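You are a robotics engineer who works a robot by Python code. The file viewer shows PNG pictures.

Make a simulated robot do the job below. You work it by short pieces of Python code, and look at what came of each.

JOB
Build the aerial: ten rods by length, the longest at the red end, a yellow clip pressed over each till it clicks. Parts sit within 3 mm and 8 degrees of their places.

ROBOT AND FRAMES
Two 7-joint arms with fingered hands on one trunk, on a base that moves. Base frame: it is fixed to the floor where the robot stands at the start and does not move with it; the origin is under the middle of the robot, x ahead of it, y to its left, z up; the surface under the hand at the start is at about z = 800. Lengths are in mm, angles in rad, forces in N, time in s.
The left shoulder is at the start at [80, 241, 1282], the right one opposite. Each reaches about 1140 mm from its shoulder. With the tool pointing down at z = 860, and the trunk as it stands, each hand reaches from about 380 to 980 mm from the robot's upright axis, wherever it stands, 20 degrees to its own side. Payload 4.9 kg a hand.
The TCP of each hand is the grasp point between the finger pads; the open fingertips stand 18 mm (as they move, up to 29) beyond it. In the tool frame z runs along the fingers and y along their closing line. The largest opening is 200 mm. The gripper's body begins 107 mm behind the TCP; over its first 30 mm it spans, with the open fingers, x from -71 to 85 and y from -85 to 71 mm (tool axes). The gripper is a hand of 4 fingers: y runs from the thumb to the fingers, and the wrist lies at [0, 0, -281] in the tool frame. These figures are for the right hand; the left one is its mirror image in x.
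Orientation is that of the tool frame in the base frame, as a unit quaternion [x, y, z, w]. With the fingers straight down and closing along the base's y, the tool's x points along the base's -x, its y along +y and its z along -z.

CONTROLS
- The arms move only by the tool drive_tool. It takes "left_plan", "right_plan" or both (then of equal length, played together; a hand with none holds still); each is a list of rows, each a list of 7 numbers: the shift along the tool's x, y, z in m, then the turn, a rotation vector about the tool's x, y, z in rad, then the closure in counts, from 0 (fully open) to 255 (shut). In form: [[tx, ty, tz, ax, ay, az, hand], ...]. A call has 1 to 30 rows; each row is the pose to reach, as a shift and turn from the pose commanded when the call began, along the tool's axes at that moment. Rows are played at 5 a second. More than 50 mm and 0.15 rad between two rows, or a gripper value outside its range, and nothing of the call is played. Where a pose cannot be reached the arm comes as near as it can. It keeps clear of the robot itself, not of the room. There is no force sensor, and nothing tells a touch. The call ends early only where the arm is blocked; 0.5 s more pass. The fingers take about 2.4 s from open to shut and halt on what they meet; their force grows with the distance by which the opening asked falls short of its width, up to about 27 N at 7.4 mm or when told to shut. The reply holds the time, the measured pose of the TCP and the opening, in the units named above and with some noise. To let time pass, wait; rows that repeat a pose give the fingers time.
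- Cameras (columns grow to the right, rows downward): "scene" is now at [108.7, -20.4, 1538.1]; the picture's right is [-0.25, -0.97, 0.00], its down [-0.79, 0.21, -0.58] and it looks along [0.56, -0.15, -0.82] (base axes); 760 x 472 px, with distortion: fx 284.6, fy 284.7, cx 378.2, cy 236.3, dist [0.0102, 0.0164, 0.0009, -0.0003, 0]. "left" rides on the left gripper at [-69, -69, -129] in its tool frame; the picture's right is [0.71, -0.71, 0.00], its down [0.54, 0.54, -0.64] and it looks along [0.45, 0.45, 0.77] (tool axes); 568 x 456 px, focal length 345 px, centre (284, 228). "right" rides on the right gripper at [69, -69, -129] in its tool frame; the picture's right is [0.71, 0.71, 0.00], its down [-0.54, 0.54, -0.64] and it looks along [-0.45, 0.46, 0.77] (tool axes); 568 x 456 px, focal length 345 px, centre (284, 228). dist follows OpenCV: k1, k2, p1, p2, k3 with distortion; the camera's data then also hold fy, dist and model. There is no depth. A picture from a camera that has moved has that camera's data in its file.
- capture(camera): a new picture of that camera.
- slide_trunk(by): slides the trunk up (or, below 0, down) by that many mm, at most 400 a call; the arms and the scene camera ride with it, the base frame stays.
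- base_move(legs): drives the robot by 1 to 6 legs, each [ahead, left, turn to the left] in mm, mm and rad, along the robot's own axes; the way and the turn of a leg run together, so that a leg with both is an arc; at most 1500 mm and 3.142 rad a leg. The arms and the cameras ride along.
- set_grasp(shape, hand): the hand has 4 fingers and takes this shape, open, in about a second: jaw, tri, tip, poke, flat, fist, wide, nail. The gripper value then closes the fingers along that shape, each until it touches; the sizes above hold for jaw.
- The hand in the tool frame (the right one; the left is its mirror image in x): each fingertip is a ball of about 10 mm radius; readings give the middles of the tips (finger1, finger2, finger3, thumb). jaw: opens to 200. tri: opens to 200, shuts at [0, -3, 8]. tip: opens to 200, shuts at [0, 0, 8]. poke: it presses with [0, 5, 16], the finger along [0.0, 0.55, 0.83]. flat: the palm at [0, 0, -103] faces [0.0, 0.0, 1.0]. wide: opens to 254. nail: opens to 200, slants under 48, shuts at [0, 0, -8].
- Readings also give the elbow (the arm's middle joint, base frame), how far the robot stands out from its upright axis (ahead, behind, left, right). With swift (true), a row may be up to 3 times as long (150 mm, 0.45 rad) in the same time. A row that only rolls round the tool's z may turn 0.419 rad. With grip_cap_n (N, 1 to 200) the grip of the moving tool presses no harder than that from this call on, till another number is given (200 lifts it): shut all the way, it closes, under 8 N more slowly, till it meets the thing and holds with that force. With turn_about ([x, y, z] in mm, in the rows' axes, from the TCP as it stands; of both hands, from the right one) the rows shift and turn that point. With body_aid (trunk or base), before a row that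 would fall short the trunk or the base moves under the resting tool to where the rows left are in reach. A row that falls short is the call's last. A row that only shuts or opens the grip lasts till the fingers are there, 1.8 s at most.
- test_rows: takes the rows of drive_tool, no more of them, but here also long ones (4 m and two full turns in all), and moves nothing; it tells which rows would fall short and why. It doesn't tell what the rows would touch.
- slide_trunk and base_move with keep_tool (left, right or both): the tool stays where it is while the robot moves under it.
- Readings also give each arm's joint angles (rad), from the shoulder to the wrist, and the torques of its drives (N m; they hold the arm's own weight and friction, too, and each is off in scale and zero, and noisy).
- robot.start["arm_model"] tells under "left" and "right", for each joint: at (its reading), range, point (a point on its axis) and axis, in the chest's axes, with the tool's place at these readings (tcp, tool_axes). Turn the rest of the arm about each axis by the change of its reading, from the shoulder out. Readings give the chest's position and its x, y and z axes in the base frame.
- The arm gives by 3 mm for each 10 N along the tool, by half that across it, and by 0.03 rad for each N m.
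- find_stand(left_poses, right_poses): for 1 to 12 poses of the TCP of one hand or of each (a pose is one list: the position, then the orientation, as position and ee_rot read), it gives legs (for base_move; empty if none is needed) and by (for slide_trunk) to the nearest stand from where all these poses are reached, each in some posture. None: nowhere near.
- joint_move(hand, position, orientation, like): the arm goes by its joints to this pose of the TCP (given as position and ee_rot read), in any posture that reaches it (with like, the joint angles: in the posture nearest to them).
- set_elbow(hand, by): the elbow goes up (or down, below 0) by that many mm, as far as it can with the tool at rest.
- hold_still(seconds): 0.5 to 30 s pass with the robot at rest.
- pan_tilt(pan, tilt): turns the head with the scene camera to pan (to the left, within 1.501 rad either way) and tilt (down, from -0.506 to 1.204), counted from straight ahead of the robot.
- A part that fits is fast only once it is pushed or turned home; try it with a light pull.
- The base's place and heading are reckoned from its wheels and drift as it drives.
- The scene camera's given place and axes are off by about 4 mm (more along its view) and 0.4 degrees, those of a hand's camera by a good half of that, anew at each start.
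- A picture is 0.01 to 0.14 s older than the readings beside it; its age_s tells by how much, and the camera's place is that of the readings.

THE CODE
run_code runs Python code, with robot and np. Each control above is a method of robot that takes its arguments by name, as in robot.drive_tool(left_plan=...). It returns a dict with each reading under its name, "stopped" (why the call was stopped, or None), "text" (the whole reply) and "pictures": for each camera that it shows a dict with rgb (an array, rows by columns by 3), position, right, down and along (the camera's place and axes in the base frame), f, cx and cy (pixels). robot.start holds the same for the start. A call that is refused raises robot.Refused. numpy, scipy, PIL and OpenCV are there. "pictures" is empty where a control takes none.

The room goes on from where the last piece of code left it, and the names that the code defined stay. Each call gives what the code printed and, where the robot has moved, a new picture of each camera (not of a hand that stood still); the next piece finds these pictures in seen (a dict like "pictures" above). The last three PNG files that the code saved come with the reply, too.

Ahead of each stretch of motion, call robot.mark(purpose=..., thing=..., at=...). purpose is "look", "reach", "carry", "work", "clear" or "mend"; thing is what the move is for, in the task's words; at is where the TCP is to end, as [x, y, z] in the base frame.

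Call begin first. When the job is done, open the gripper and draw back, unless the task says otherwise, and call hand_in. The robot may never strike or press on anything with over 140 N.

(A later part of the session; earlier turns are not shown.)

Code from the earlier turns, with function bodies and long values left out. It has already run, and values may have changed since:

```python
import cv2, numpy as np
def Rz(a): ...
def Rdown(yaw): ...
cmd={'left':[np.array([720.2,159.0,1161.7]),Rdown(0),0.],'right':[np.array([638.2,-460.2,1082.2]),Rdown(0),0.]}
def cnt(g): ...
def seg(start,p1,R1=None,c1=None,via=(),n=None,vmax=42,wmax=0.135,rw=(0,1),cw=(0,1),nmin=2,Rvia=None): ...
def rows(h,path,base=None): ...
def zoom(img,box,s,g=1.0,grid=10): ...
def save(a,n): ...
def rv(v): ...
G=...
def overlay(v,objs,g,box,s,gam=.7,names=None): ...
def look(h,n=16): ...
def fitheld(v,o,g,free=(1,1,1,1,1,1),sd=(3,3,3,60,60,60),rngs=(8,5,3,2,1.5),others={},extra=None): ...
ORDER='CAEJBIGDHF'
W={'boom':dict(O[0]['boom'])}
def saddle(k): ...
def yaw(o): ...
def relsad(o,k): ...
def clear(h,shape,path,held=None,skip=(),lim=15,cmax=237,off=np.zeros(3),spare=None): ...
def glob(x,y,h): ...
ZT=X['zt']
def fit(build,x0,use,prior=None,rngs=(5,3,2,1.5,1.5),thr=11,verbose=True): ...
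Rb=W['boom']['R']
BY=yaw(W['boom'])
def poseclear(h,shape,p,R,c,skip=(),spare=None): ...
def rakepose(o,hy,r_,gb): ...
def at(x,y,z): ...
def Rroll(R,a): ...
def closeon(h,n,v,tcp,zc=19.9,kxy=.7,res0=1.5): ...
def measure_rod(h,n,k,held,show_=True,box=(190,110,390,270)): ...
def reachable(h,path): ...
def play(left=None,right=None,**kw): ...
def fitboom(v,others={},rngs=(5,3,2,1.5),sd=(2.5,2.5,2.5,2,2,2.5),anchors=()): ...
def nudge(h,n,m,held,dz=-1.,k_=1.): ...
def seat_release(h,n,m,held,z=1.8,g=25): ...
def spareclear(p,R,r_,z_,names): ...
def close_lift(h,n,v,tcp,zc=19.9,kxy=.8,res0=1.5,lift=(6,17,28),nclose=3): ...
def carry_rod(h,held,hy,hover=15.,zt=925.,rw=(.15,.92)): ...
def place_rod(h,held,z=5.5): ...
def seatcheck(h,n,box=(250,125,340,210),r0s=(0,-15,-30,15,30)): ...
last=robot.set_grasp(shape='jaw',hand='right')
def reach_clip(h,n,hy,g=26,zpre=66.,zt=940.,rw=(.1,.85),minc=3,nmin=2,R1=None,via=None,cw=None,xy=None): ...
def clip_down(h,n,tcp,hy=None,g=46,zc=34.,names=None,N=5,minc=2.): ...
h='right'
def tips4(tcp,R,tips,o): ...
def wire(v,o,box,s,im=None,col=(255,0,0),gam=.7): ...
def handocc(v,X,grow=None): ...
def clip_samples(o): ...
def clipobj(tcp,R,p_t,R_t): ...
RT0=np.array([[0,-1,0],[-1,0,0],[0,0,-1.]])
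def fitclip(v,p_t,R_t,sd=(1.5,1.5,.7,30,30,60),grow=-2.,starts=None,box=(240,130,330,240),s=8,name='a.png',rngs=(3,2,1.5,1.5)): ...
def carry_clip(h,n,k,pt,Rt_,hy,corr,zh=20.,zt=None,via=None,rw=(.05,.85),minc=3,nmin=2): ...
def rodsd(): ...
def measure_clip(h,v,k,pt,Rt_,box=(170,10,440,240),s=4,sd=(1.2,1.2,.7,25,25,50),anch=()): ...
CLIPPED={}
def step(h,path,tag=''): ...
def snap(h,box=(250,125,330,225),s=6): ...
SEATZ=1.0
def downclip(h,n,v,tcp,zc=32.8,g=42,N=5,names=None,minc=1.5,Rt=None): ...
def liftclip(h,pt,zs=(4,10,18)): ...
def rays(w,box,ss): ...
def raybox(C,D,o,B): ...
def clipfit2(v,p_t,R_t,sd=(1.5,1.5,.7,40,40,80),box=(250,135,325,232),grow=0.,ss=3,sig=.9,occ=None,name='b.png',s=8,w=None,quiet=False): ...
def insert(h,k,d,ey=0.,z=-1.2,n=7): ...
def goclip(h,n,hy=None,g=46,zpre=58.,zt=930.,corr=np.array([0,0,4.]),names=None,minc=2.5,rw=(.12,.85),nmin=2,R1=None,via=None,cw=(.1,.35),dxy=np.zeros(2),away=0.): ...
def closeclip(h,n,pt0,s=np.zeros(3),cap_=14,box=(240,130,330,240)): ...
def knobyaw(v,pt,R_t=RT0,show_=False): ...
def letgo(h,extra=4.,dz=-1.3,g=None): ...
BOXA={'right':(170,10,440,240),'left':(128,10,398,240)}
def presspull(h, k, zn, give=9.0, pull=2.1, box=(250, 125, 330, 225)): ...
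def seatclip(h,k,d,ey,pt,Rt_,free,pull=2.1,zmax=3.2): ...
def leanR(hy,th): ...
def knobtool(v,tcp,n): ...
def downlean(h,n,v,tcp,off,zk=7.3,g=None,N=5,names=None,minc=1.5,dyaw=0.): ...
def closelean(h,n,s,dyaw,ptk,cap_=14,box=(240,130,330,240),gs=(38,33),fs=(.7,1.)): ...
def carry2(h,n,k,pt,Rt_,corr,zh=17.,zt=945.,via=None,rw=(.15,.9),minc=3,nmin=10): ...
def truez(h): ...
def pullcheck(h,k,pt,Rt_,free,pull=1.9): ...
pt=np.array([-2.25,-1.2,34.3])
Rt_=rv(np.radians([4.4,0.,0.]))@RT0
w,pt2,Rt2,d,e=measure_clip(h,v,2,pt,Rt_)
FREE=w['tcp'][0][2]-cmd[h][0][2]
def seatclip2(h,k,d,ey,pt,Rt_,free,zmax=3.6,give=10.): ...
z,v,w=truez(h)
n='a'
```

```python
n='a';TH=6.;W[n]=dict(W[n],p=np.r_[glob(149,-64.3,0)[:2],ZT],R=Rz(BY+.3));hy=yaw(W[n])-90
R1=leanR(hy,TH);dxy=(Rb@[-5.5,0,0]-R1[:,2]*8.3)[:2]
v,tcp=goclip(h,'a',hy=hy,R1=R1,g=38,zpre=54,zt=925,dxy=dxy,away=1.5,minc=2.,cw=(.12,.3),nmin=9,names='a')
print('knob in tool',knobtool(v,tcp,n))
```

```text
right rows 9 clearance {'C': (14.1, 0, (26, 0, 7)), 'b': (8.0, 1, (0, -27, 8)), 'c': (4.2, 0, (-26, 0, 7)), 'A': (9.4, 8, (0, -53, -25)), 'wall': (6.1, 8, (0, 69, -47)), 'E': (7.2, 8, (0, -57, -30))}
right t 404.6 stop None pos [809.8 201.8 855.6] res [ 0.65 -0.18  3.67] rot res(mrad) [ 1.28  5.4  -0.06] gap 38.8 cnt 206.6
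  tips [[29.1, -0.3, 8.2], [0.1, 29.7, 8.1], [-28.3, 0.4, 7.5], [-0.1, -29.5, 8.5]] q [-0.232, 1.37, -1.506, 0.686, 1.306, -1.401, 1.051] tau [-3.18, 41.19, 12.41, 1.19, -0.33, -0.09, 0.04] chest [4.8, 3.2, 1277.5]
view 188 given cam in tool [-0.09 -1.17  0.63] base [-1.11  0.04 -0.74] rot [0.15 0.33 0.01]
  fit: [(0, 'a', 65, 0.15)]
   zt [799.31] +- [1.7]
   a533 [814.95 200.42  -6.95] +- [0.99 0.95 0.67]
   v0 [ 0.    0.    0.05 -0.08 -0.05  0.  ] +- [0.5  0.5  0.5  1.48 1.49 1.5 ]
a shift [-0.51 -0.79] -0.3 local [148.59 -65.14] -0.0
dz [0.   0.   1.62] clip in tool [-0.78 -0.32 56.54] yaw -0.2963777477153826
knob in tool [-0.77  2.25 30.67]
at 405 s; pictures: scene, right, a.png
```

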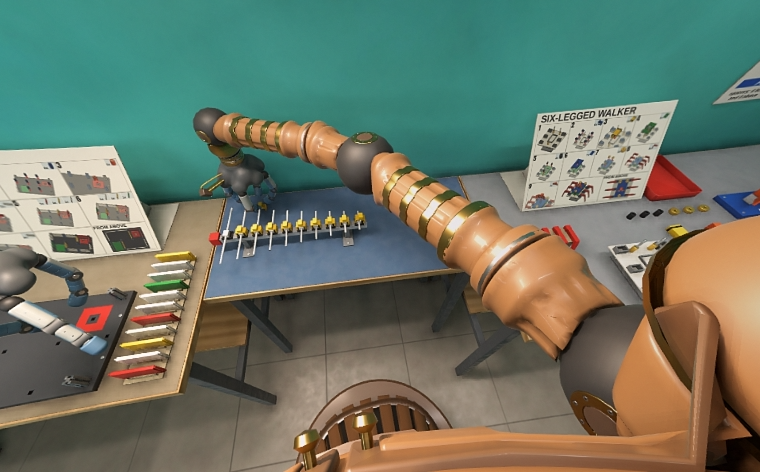

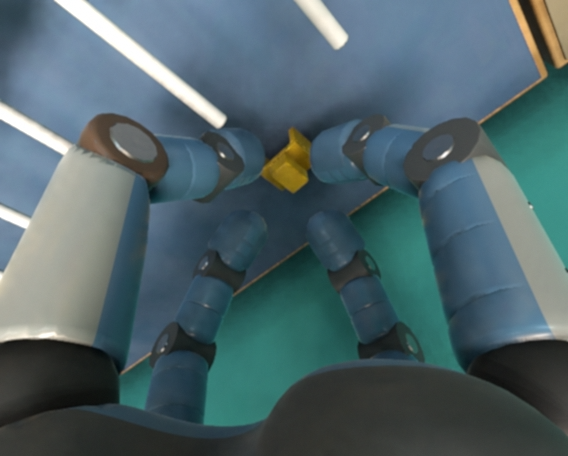

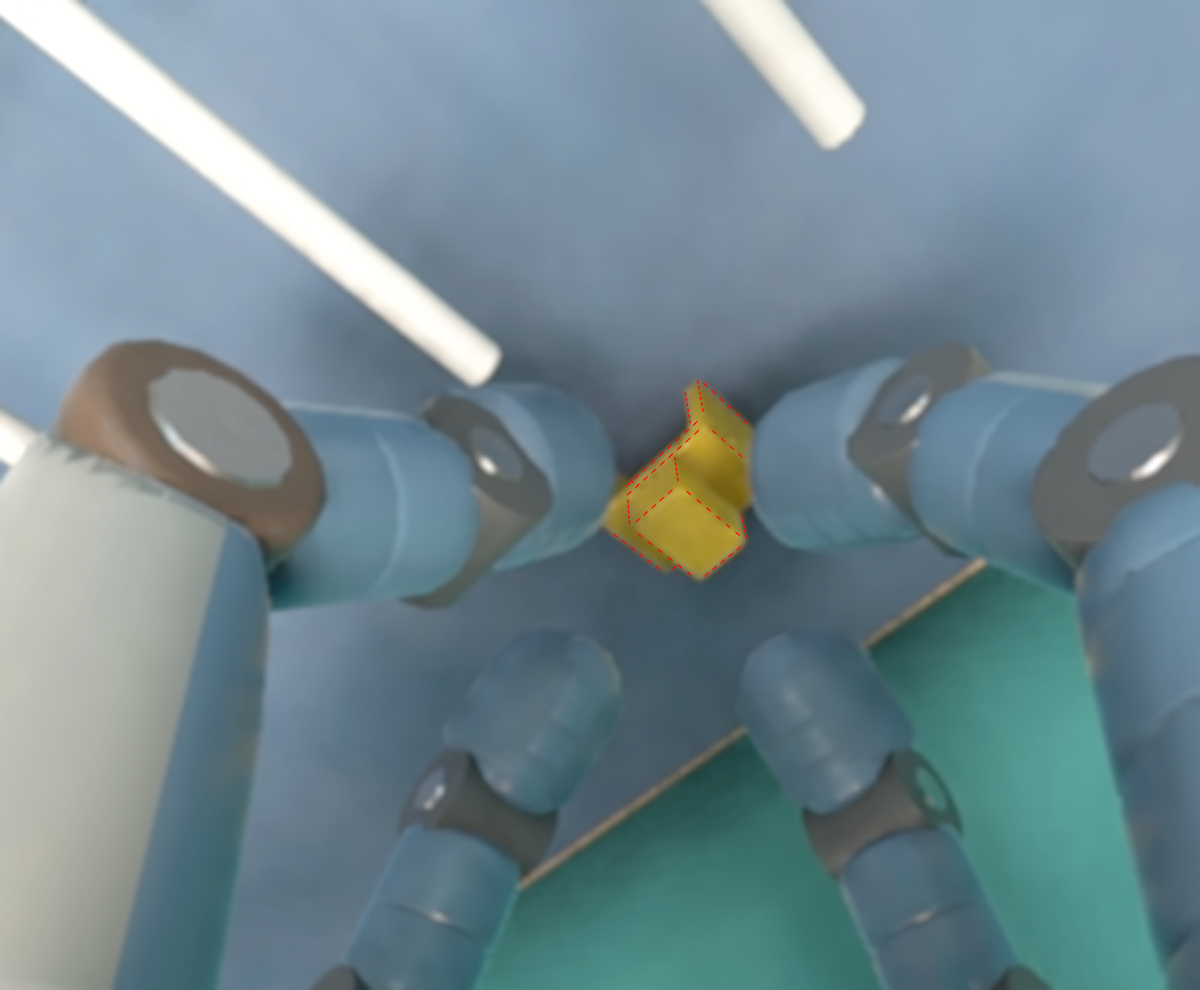

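```python
v,tcp=downlean(h,'a',v,tcp,np.array([0,3.6]),names='a',zk=8.3,minc=2.)
```

```text
right rows 5 clearance {'wall': (5.3, 4, (0, 69, -47)), 'A': (9.1, 2, (0, -61, -36)), 'E': (6.6, 2, (0, -61, -36)), 'a': (5.9, 4, (0, 28, 8)), 'table': (12.8, 4, (0, -28, 8))}
right t 405.8 stop None pos [810.5 202.  832.2] res [ 1.14 -0.07  2.74] rot res(mrad) [1.3  5.4  5.12] gap 38.8 cnt 206.6
  tips [[29.1, -0.3, 8.2], [0.1, 29.7, 8.1], [-28.3, 0.4, 7.5], [-0.1, -29.5, 8.5]] q [-0.25, 1.344, -1.503, 0.648, 1.292, -1.374, 1.033] tau [-1.98, 40.76, 11.12, 1.27, -0.21, -0.14, 0.1] chest [4.8, 3.3, 1277.5]
view 189 given cam in tool [ 0.62 -2.8  -0.14] base [-2.71  0.94 -0.14] rot [-0.42 -1.57  0.32]
  fit: [(0, 'a', 82, 0.17)]
   zt [798.4] +- [1.29]
   a848 [816.02 200.45  -7.21] +- [0.88 0.87 0.63]
   v0 [-0.   -0.    0.07  0.05  0.09 -0.  ] +- [0.5  0.5  0.49 1.48 1.49 1.5 ]
a shift [1.07 0.03] -0.3 local [149.64 -64.99] -0.3
dz [0.   0.   2.53] knob in tool [-0.9   4.86  8.32] yaw -0.5500919983384165 height by the first dz 32.89375942447941
at 406 s; pictures: scene, right, a.png
```

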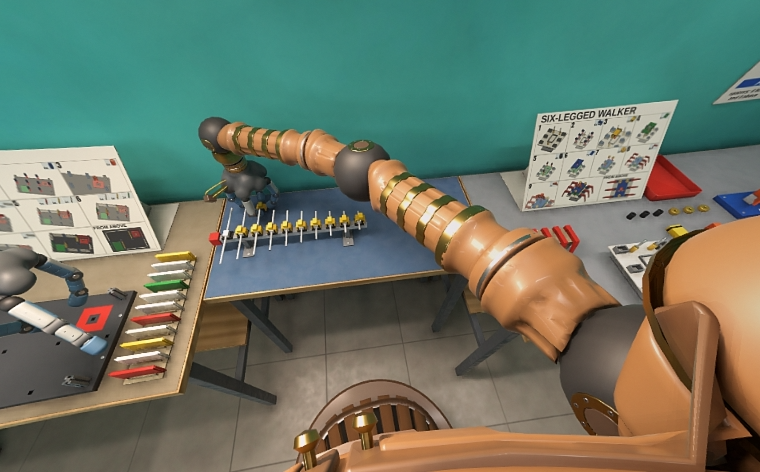

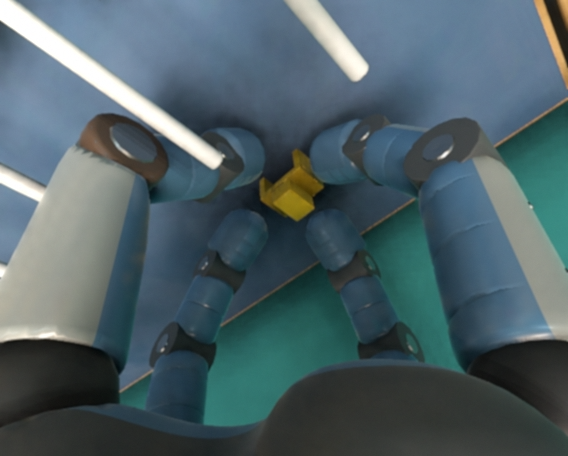

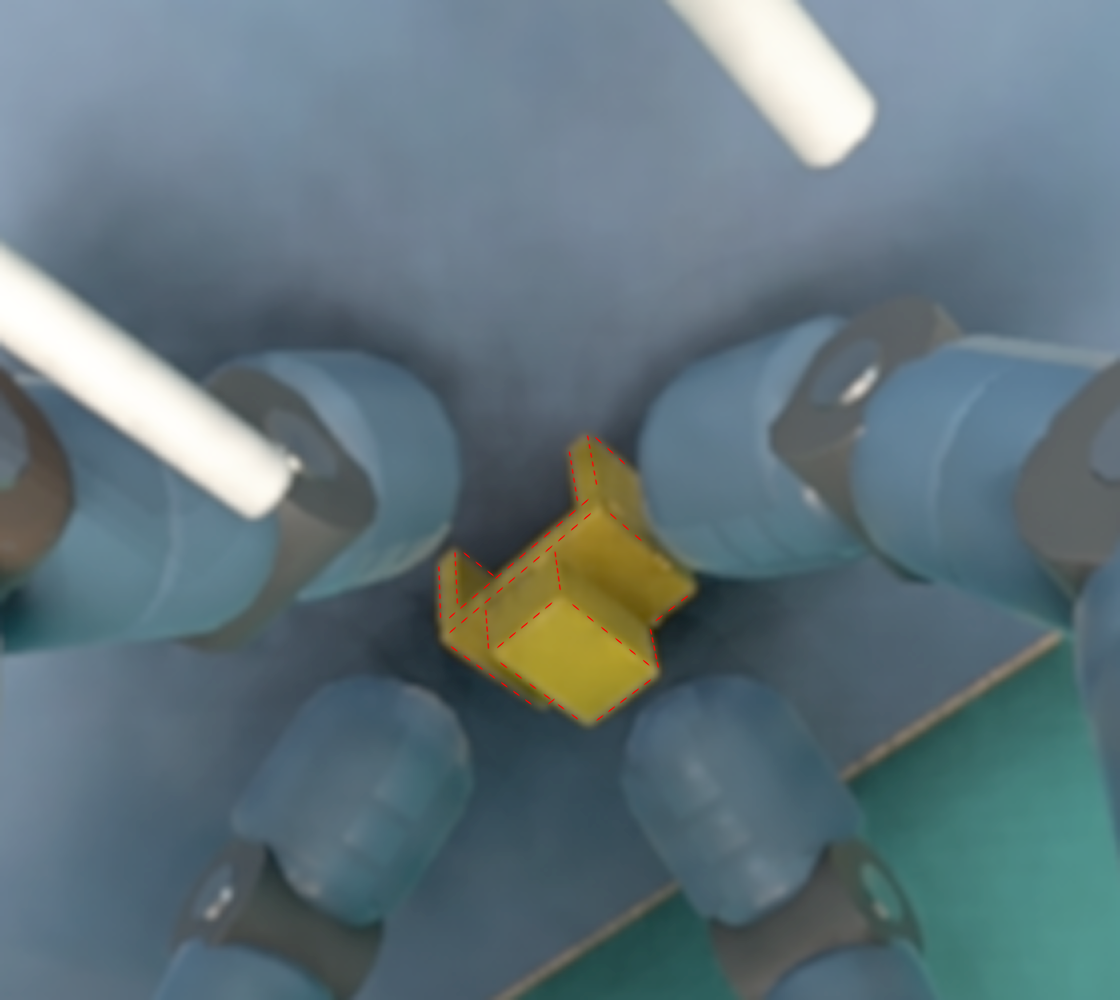

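```python
v,pt,Rt2,Rtl=closelean(h,'a',np.array([0,4.0,.4]),-.5,[-1.2,.6,8.],gs=(33,26),fs=(.7,1.));knobyaw(v,pt,Rtl)
import shutil;shutil.copy('a.png','c.png')
rr=np.hypot(*np.array(last['right_fingertips'])[:,:2].T)
if rr[1]+rr[3]<37 and abs(pt[0])<4 and abs(pt[1]+2)<3:
    p0,R0_,c0_=cmd[h]
    robot.mark(purpose='carry',thing='yellow clip',at=list(map(float,p0+[0,0,12])))
    play(right=[[p0+[0,0,z]+Rb@[-z*.1,0,0],R0_,c0_] for z in (2.5,6,12)]);v=look(h,24)
    pt,Rt2=fitclip(v,pt,Rtl,sd=(1.5,1.5,1.2,50,50,60));knobyaw(v,pt,Rtl)
```

```text
right t 407.7 stop None pos [814.2 202.2 833.5] res [0.85 0.62 4.02] rot res(mrad) [ 7.58  2.08 -1.45] gap 18.2 cnt 237.1
  tips [[15.9, 0.3, 6.7], [0.3, 15.9, 7.2], [-16.0, -0.2, 7.6], [0.3, -18.0, 7.4]] q [-0.264, 1.347, -1.496, 0.613, 1.295, -1.37, 1.026] tau [-2.53, 38.55, 10.93, 1.49, -0.03, -0.18, -0.06] chest [4.3, 3.2, 1277.6]
view 190 given cam in tool [ 0.69 -0.75 -0.58] base [-0.71  0.79  0.51] rot [-1.81  0.69 -1.17]
prior foot in tool [-1.37 -2.04 33.87] lean [ 5.83 -0.39  0.02]
  clip fit 29 0.1 in tool [-0.97 -2.74 34.16] rot(deg, tool) [ 5.66 -0.57 -1.77] sd [ 0.34  0.55  0.65 16.03 12.42 21.41] others [(29, 0.11, np.float64(0.0)), (28, 0.13, np.float64(0.7)), (28, 0.16, np.float64(0.3)), (28, 0.16, np.float64(0.3))]
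  knob yaw (deg, rms, n, offset px) [(5.4, 0.13, 10.0, 1.06), (-0.5, 0.08, 14.0, -0.31)]
right t 408.7 stop None pos [812.2 201.1 843.4] res [ 0.04 -0.63  1.92] rot res(mrad) [ 4.76  2.26 -1.59] gap 17.8 cnt 237.1
  tips [[15.9, 0.3, 6.7], [-0.1, 15.0, 7.5], [-16.0, -0.2, 7.6], [0.3, -18.0, 7.4]] q [-0.244, 1.354, -1.491, 0.654, 1.29, -1.389, 1.047] tau [-2.81, 40.92, 11.94, 0.83, -0.3, -0.25, 0.08] chest [4.7, 3.2, 1277.5]
view 191 given cam in tool [ 1.63 -1.54 -1.37] base [-1.44  1.83  1.22] rot [ 0.89  0.5  -1.13]
  clip fit 33 0.17 in tool [-0.97 -2.66 34.45] rot(deg, tool) [ 6.48 -0.28 -2.37] sd [ 0.46  0.83  1.05 26.91 15.32 27.68] others [(32, 0.18, np.float64(0.1)), (32, 0.18, np.float64(0.1)), (32, 0.18, np.float64(0.1)), (33, 0.26, np.float64(0.4))]
  knob yaw (deg, rms, n, offset px) [(5.4, 0.13, 10.0, 1.18), (-0.8, 0.09, 12.0, 0.03)]
at 409 s; pictures: scene, right, c.png, a.png
```

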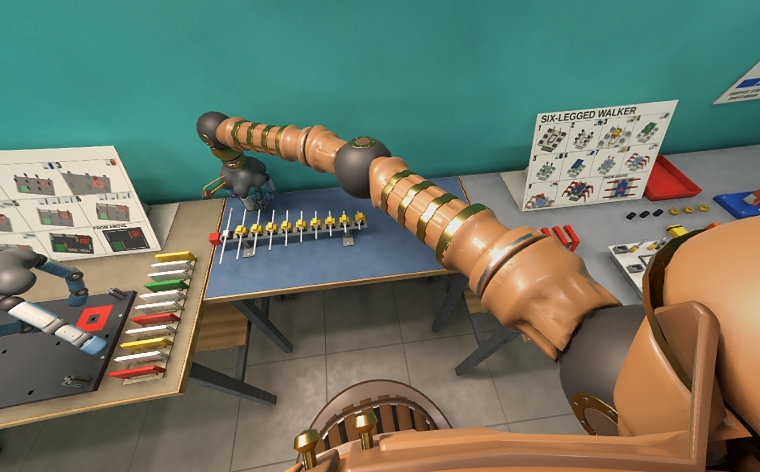

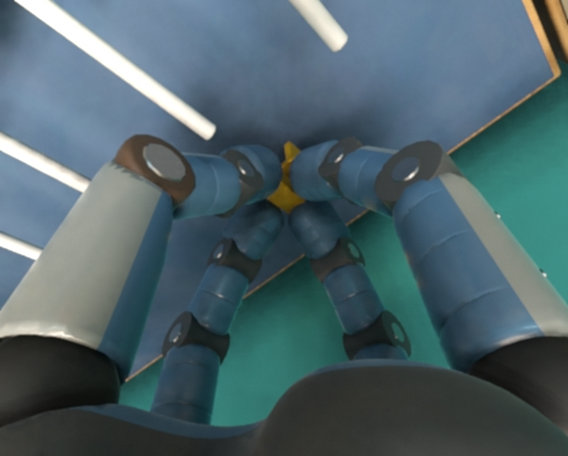

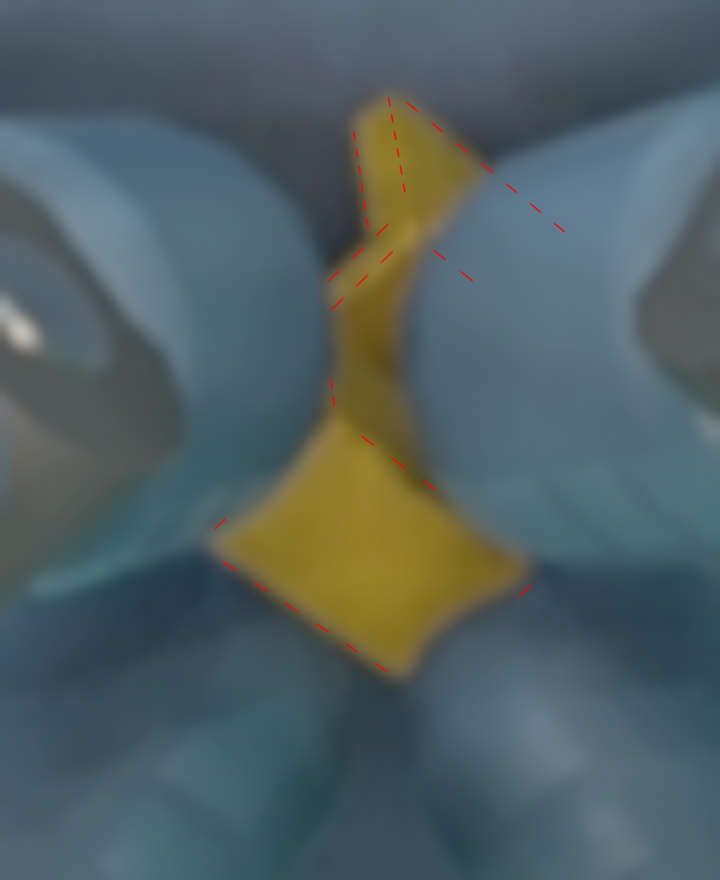

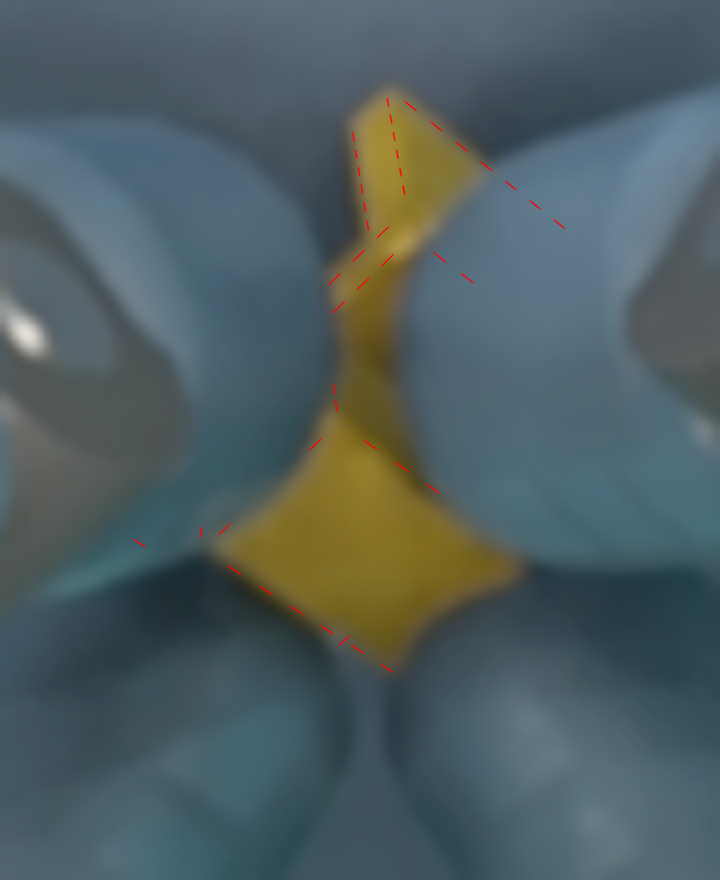

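```python
pt=np.array([-1.6,-2.3,35.7]);Rt_=rv(np.radians([6.,-.3,-1.2]))@RT0
v=carry2(h,'a',1,pt,Rt_,np.array([-1.0,1.9,6.7]),zh=17.5)
w,pt2,Rt2,d,e=measure_clip(h,v,1,pt,Rt_);knobyaw(v,pt2,Rt_);FREE=w['tcp'][0][2]-cmd[h][0][2];print(FREE)
```

```text
right rows 10 clearance {'wall': (13.5, 0, (0, 58, -46)), 'table': (14.7, 0, (10, 4, 34)), 'A': (9.5, 0, (0, -50, -35)), 'E': (11.4, 0, (0, -54, -41)), 'C': (4.5, 9, (10, 4, 34)), 'b': (12.5, 9, (-13, -8, 32)), 'boom': (11.2, 9, (10, 4, 34))}
right t 411.3 stop None pos [675.8 282.5 916.4] res [ 0.69 -0.23  3.14] rot res(mrad) [5.43 1.12 0.76] gap 17.1 cnt 237.2
  tips [[15.9, 0.3, 6.7], [-0.1, 15.0, 7.5], [-16.7, -1.2, 6.5], [0.3, -18.0, 7.4]] q [-0.202, 1.401, -1.494, 1.136, 1.279, -1.541, 1.477] tau [-3.26, 37.49, 16.92, 1.29, -0.42, -0.14, 0.16] chest [4.1, 4.9, 1280.4]
view 192 given cam in tool [ 0.69 -1.18 -0.89] base [-1.16  0.85  0.77] rot [ 0.36 -2.44 -0.34]
  boom fit 60 0.09 correction [-1.53  2.16  2.29  0.12 -0.27 -0.84] others [(60, np.float64(0.0)), (60, np.float64(0.0)), (60, np.float64(0.0)), (60, np.float64(0.0)), (60, np.float64(0.0))]
  clip fit 29 0.12 in tool [-1.03 -2.41 35.8 ] rot(deg, tool) [ 5.86  0.43 -2.44] sd [ 0.36  0.61  0.65 19.45 14.07 24.66] others [(29, 0.12, np.float64(0.0)), (29, 0.13, np.float64(0.0)), (29, 0.13, np.float64(0.0)), (28, 0.12, np.float64(0.0))]
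clip rel saddle [ 0.02  0.81 16.12] [ 1.27  0.08 -0.97]
by the prior grip [ 0.1   0.24 16.22] [-0.   -0.09 -0.31]
  knob yaw (deg, rms, n, offset px) [(5.5, 0.76, 14.0, 1.87), (3.0, 0.09, 8.0, 1.01)]
5.430409339450421
at 411 s; pictures: scene, right, b.png, a.png
```

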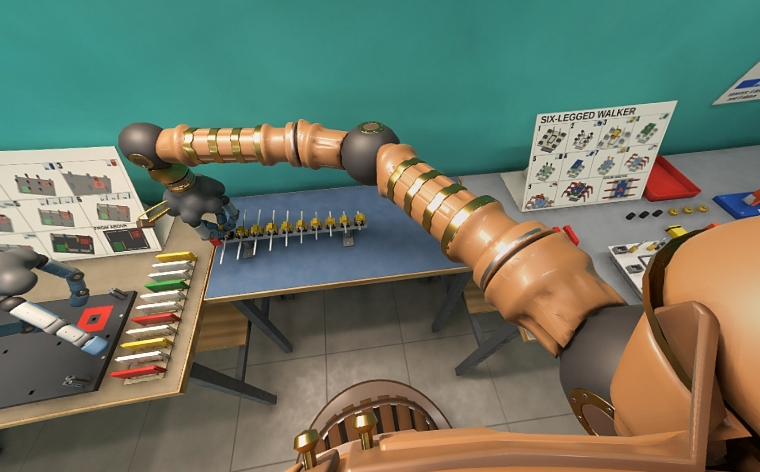

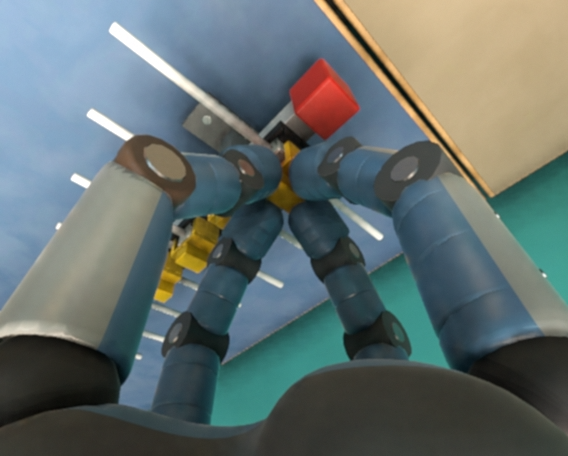

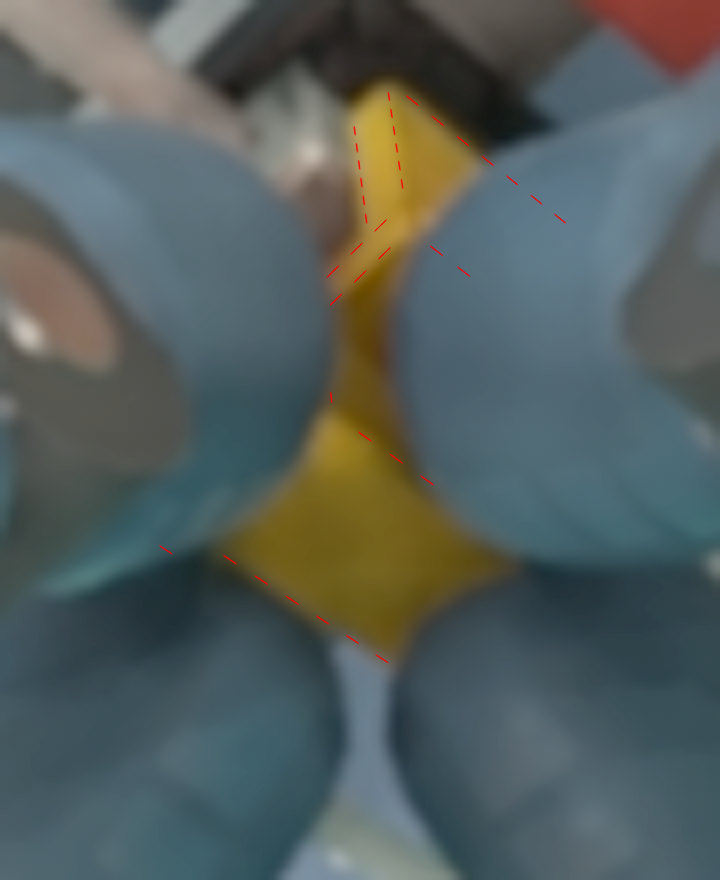

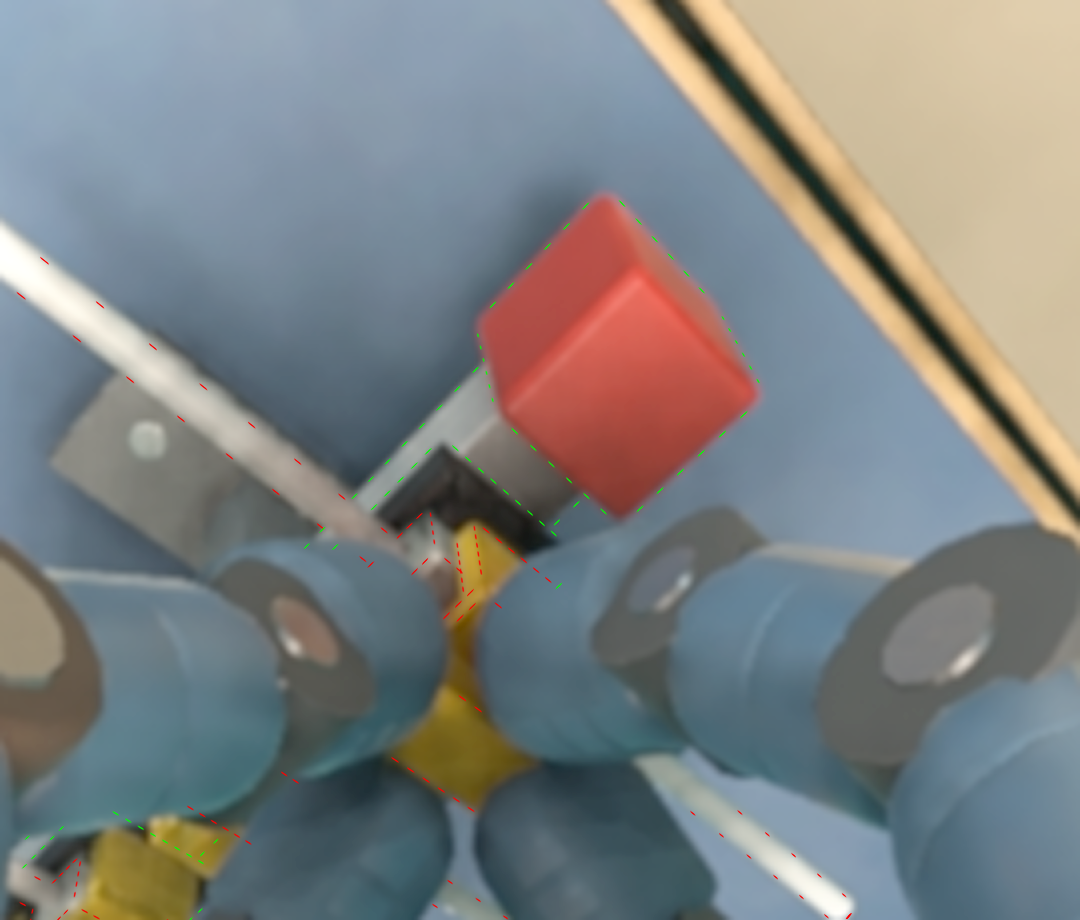

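```python
O_=dict(rodsd(),**{n:W[n] for n in CLIPPED.values()})
for an in (('C','A','E'),('b','c','d'),('C','A','E','b','c','d')):
    w_=fitboom(v,others=O_,anchors=an);print(an,relsad(clipobj(*w_['tcp'],pt,Rt_),1),'free',w_['tcp'][0][2]-cmd[h][0][2],fit.sd)
```

```text
boom fit 150 0.17 correction [-1.71  2.23  2.96  0.34  0.87 -1.25] others [(149, np.float64(0.0)), (148, np.float64(0.0)), (148, np.float64(0.0)), (148, np.float64(0.0)), (60, np.float64(4.2))]
('C', 'A', 'E') (array([-0.13,  0.29, 16.88]), array([-0.03, -0.15, -0.31])) free 6.092837803086354 [0.1  0.11 0.14 1.58 1.5  0.89]
  boom fit 144 0.18 correction [-2.06  2.58  3.88 -0.52 -0.05  0.23] others [(141, np.float64(0.0)), (141, np.float64(0.0)), (141, np.float64(0.0)), (141, np.float64(0.0)), (141, np.float64(0.0))]
('b', 'c', 'd') (array([-0.48,  0.57, 17.8 ]), array([ 0.06, -0.1 , -0.27])) free 7.012006478965645 [0.17 0.14 0.26 1.78 1.91 1.22]
  boom fit 231 0.2 correction [-1.7   2.36  3.11 -1.51  1.09 -1.24] others [(230, np.float64(0.0)), (230, np.float64(0.0)), (229, np.float64(0.0)), (184, np.float64(0.6)), (128, np.float64(6.7))]
('C', 'A', 'E', 'b', 'c', 'd') (array([-0.13,  0.35, 17.04]), array([-0.03, -0.15, -0.21])) free 6.249873943200328 [0.1  0.09 0.14 1.32 1.51 0.78]
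at 411 s; pictures: none, as the robot has not moved
```

```python
v=seatclip2(h,1,[.1,.6,17.2],.4,pt,Rt_,5.5)
```

```text
right t 413.2 stop None pos [675.6 281.3 900.3] res [ 0.66 -0.85  5.44] rot res(mrad) [ 4.51 -0.21 -3.6 ] gap 18.0 cnt 237.2
  tips [[15.9, 0.3, 6.7], [-0.1, 15.0, 7.5], [-16.0, 0.0, 6.9], [0.6, -17.2, 6.8]] q [-0.206, 1.381, -1.497, 1.122, 1.262, -1.529, 1.478] tau [-4.29, 33.89, 14.22, 1.51, 0.3, -0.13, 0.07] chest [4.0, 4.7, 1280.4]
view 193 given cam in tool [ 1.58 -1.15 -0.04] base [-0.9   1.73 -0.06] rot [-2.48 -1.48  3.39]
  boom fit 55 0.16 correction [-1.06  2.89  3.57 -0.86 -0.09  1.6 ] others [(55, np.float64(0.0)), (55, np.float64(0.0)), (55, np.float64(0.0)), (55, np.float64(0.0)), (29, np.float64(4.4))]
  clip fit 27 0.25 in tool [-1.46 -2.23 35.85] rot(deg, tool) [ 7.51 -0.73 -3.09] sd [ 0.54  0.72  1.18 22.84 19.14 28.22] others [(27, 0.25, np.float64(0.0)), (27, 0.25, np.float64(0.0)), (27, 0.25, np.float64(0.0)), (27, 0.26, np.float64(0.0))]
clip rel saddle [ 0.56 -0.13  1.27] [ 1.36 -1.53  0.28]
by the prior grip [ 0.46 -0.27  1.4 ] [-0.51 -0.01 -0.21]
light push: tcp over saddle 37.16
press t 414.2 cmd z 888.4 pos [675.4 281.3 900.1] res [ 0.46 -0.85 11.73] tau [-4.21 26.05 10.    0.44] tips [6.7 7.5 6.9 6.8] [15.9  15.   16.   17.21]
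pressed: tcp over saddle 37.07 give 9.6
pull  t 415.3 cmd z 900.2 pos [676.  283.  899.8] res [ 1.06  0.85 -0.38] tau [-5.44 40.16 18.45  3.1 ] tips [6.7 7.5 6.9 6.8] [15.9  15.   16.   17.21]
view 195 given cam in tool [ 0.23 -1.9  -0.71] base [-1.9   0.51  0.51] rot [-4.53 -2.58  2.82]
  boom fit 57 0.17 correction [-1.99  1.32  4.52 -1.19 -0.04  2.18] others [(57, np.float64(0.0)), (57, np.float64(0.0)), (57, np.float64(0.0)), (57, np.float64(0.0)), (57, np.float64(0.0))]
  clip fit 29 0.2 in tool [-1.31 -1.88 35.71] rot(deg, tool) [ 7.78 -1.13 -4.17] sd [ 0.54  0.72  1.17 21.44 17.02 28.38] others [(28, 0.23, np.float64(0.2)), (26, 0.2, np.float64(0.8)), (28, 0.3, np.float64(0.1)), (26, 0.27, np.float64(0.0))]
clip rel saddle [0.24 0.15 1.88] [ 2.45 -1.97  0.57]
by the prior grip [-0.18 -0.12  1.84] [-0.47 -0.18 -0.34]
true rise of the hand from press to pull 0.54 give in the pull 1.66
at 415 s; pictures: scene, right, c.png, b.png, a.png
```

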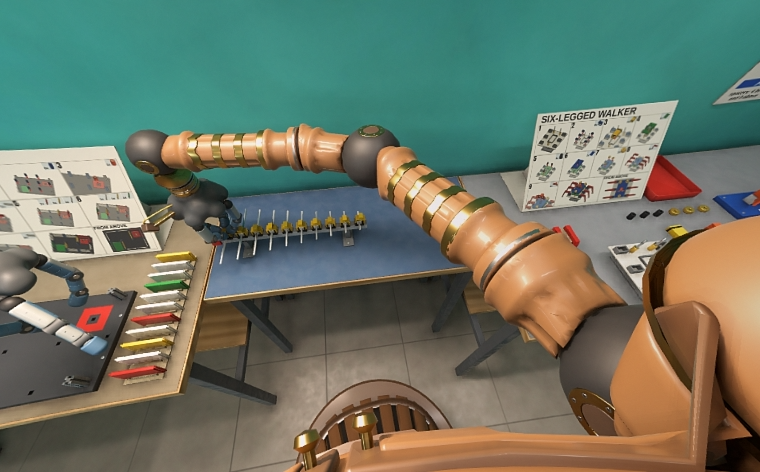

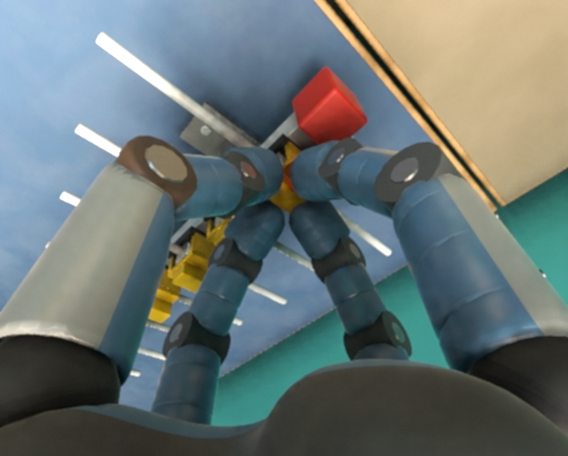

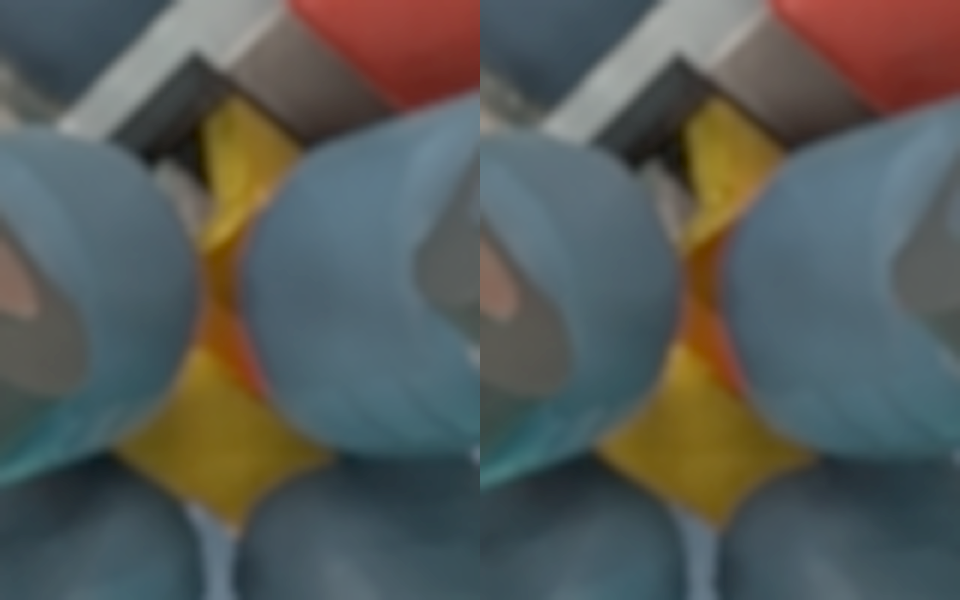

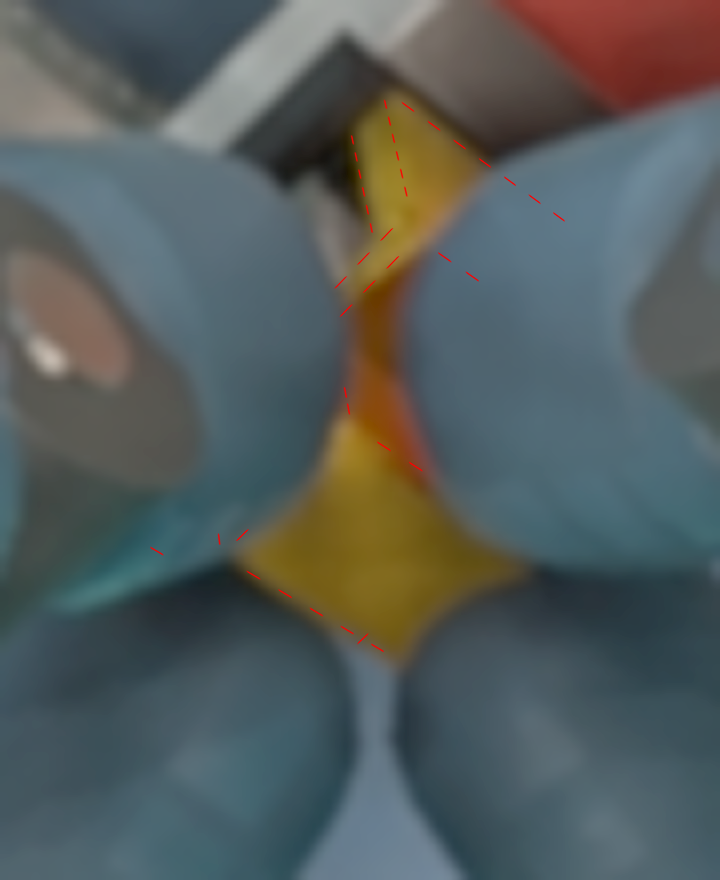

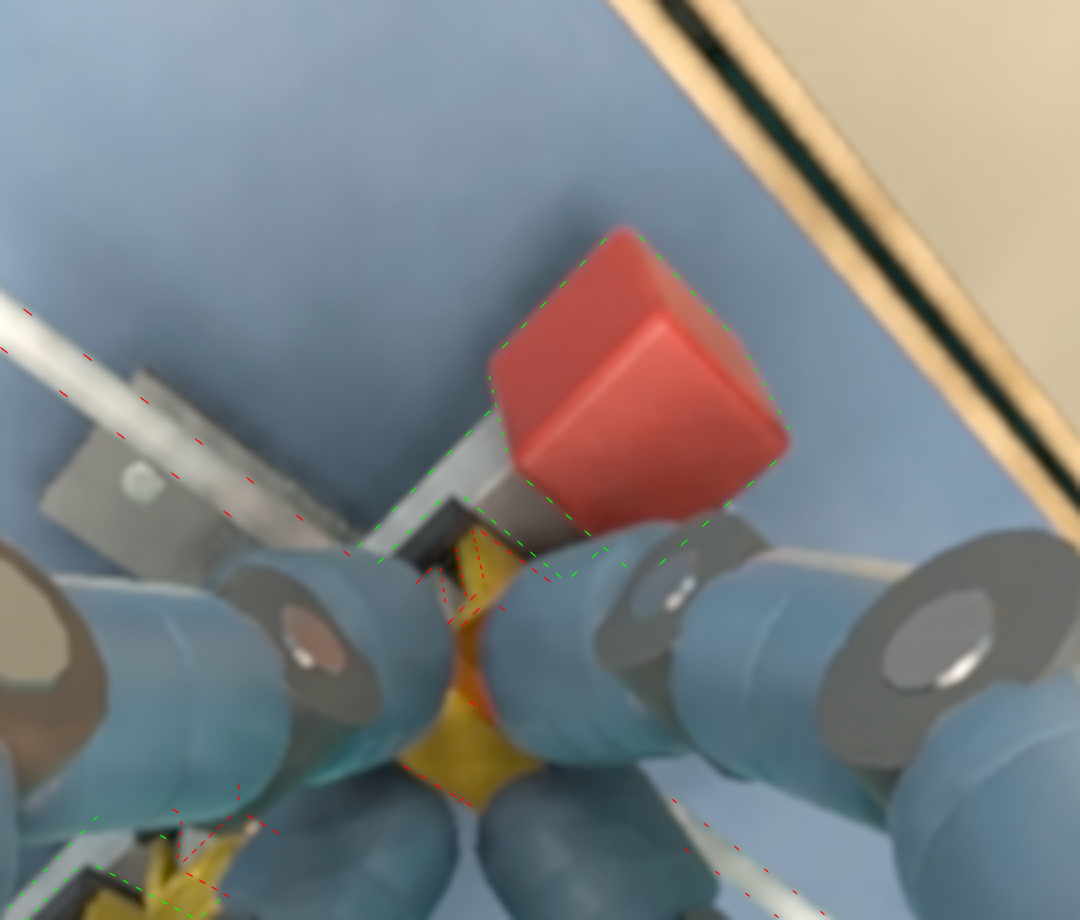

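```python
W['a']=dict(W['a'],p=saddle(1)+[0,0,SEATZ],R=Rb.copy());CLIPPED[1]='a'
z0,_,_=truez(h)
rr=letgo(h,g=27.5,dz=-.3)
save(snap(h,(220,100,360,250),6),'c.png')
z,v,w=truez(h);print('hand rose by',z-z0)
```

```text
right t 416.8 stop None pos [674.8 280.8 903.4] res [-0.14 -1.35  3.52] rot res(mrad) [ 7.54  2.39 -3.45] gap 26.4 cnt 219.9
  tips [[23.0, 0.9, 8.1], [0.3, 22.0, 8.1], [-22.4, 1.6, 6.9], [0.3, -22.7, 8.1]] q [-0.202, 1.391, -1.508, 1.131, 1.278, -1.525, 1.484] tau [-3.41, 37.56, 15.61, 0.48, -0.3, -0.26, 0.07] chest [3.9, 4.3, 1278.1]
tip radii [23.02 22.   22.46 22.7 ]
hand rose by 2.8762353013520396
at 417 s; pictures: scene, right, c.png
```

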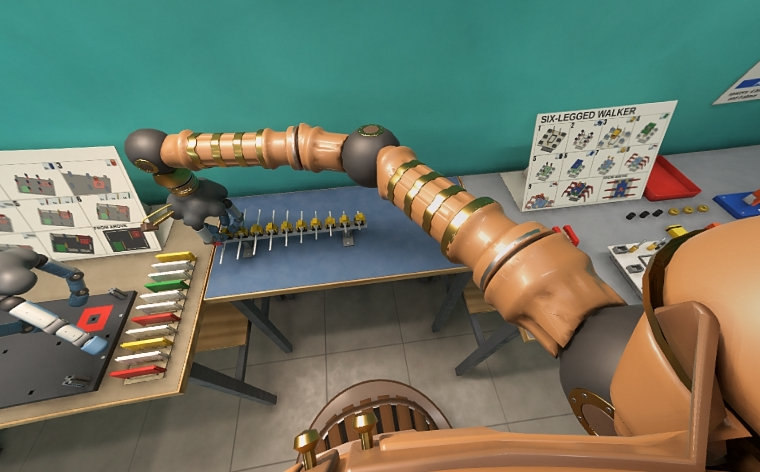

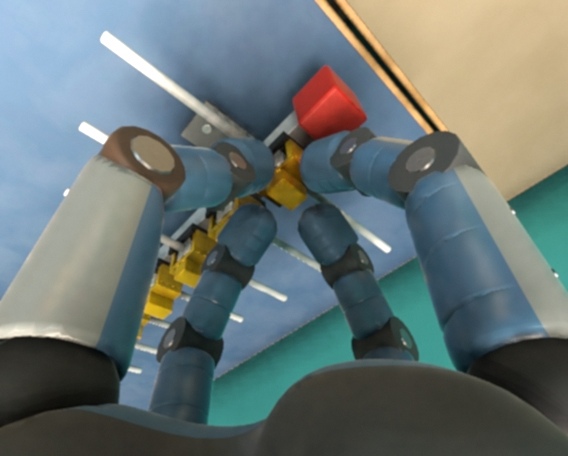

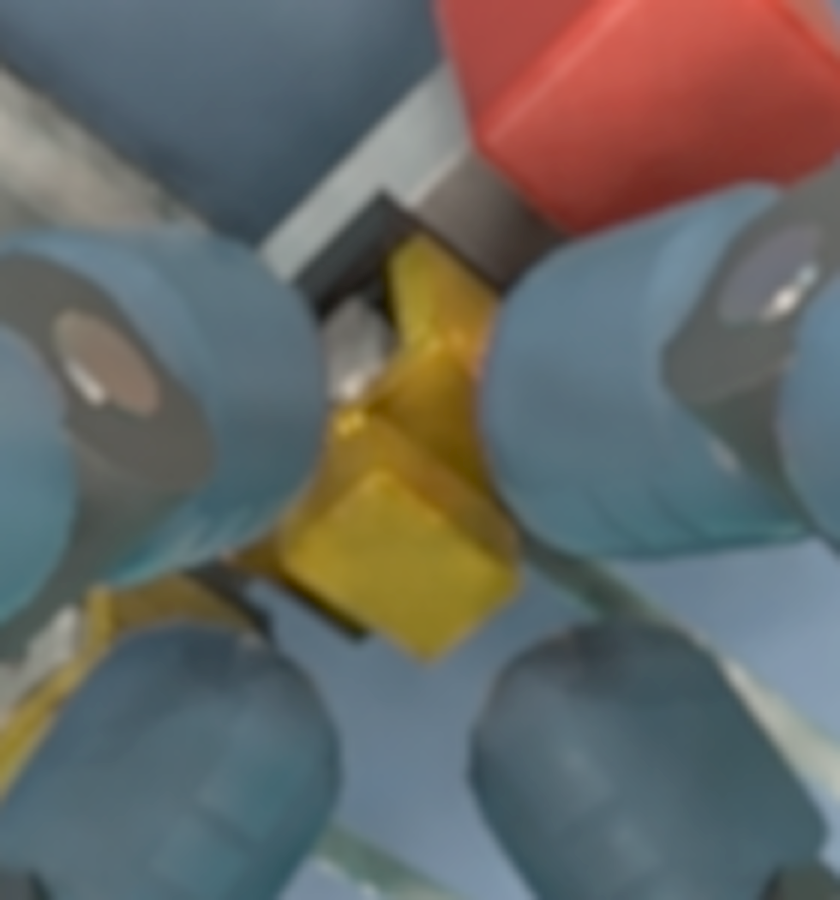

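```python
p0,R0_,c=cmd[h]
pre=[[p0+Rb@[0,1,2],R0_,c],[p0+Rb@[0,1.2,9],R0_,c]]
tgt=np.r_[glob(-55,-84,0)[:2],ZT+150]
path=seg(pre[-1],tgt,Rdown(BY-45),cnt(170),via=[pre[-1][0]+[0,0,45],tgt+Rb@[10,30,8]],rw=(.15,1),cw=(.2,1),nmin=10,vmax=40)
sv=cmd[h];cmd[h]=pre[-1];m=clear(h,'jaw',path,off=np.array([0,0,-4.]),lim=30);cmd[h]=sv
assert m>3
robot.mark(purpose='clear',thing='aerial',at=list(map(float,tgt)))
play(right=pre+path);v=look(h,24)
def finalcheck(v,ks):
    O_=dict(rodsd(),**{n:W[n] for n in CLIPPED.values()})
    w=fitboom(v,others=O_,anchors=[CLIPPED[k] for k in ks])
    objs=dict(O_,boom=W['boom'])
    import io,contextlib
    for k in ks:
        n=CLIPPED[k];oth={a:b for a,b in objs.items() if a!=n}
        with contextlib.redirect_stdout(io.StringIO()):o=fitheld(w,W[n],G,sd=(.4,.3,3,40,40,40),rngs=(3,2,1.5),others=oth)
        d,e=relsad(o,k);nq=(fit.n,round(fit.q,2));r=ORDER[k-1];oth={a:b for a,b in objs.items() if a!=r}
        with contextlib.redirect_stdout(io.StringIO()):o2=fitheld(w,W[r],G,free=(1,1,1,0,1,1),sd=(1,1,1,40,40,40),rngs=(4,3,2,1.5),others=oth)
        d2,e2=relsad(o2,k);print(k,'clip',d,e,nq,'| rod',round(float(W[r]['L'])),d2,e2,fit.n)
    save(overlay(w,objs,G,(0,0,568,380),2.5),'a.png');save(zoom(v['rgb'],(120,110,450,330),5,.8),'b.png');return w
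w=finalcheck(v,range(1,6))
```

```text
right rows 10 clearance {'boom': (24.2, 0, (0, -23, 8)), 'A': (18.6, 0, (-23, 0, 8)), 'C': (17.6, 0, (0, -23, 8)), 'a': (7.1, 0, (0, -23, 8)), 'b': (7.1, 0, (-23, 0, 8))}
right t 419.7 stop None pos [611.3 205.7 954.5] res [ 0.72 -0.64  3.57] rot res(mrad) [6.23 3.64 1.8 ] gap 107.2 cnt 38.2
  tips [[62.7, 0.2, 7.6], [-0.3, 62.2, 8.6], [-62.7, 0.2, 8.0], [0.0, -64.2, 7.8]] q [0.012, 1.419, -1.497, 1.489, 1.412, -1.623, 0.799] tau [-2.72, 32.79, 17.9, 1.74, 0.07, -0.37, 0.08] chest [4.5, 4.2, 1284.5]
view 198 given cam in tool [ 2.87 -1.19 -0.86] base [-2.7   1.52  0.88] rot [-3.14 -1.65 -2.07]
  boom fit 666 0.22 correction [-3.41  1.27  3.74 -1.87 -0.18  1.19] others [(666, np.float64(0.0)), (666, np.float64(0.0)), (666, np.float64(0.0)), (666, np.float64(0.0)), (542, np.float64(0.5))]
1 clip [ 0.23 -0.18  1.92] [-2.04 -1.54  0.33] (99, 0.2) | rod 194 [0.04 0.54 1.35] [-0.46 -1.21  0.  ] 41
2 clip [0.09 0.04 2.19] [ 0.86 -1.95  0.45] (103, 0.22) | rod 177 [-0.07  0.41  1.53] [0.03 0.4  0.  ] 72
3 clip [ 0.1  -0.02  0.17] [0.55 1.69 0.13] (84, 0.17) | rod 159 [-0.08  0.26  1.45] [ 0.04 -0.38 -0.  ] 68
4 clip [ 0.03 -0.12 -0.  ] [-0.24  2.21  0.5 ] (103, 0.14) | rod 144 [-0.44  0.02  0.9 ] [-0.15 -0.21  0.  ] 67
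5 clip [0.11 0.06 0.18] [0.81 0.94 0.97] (100, 0.17) | rod 129 [ 0.02 -0.16  0.81] [0.6  0.66 0.  ] 44
at 420 s; pictures: scene, right, a.png, b.png
```

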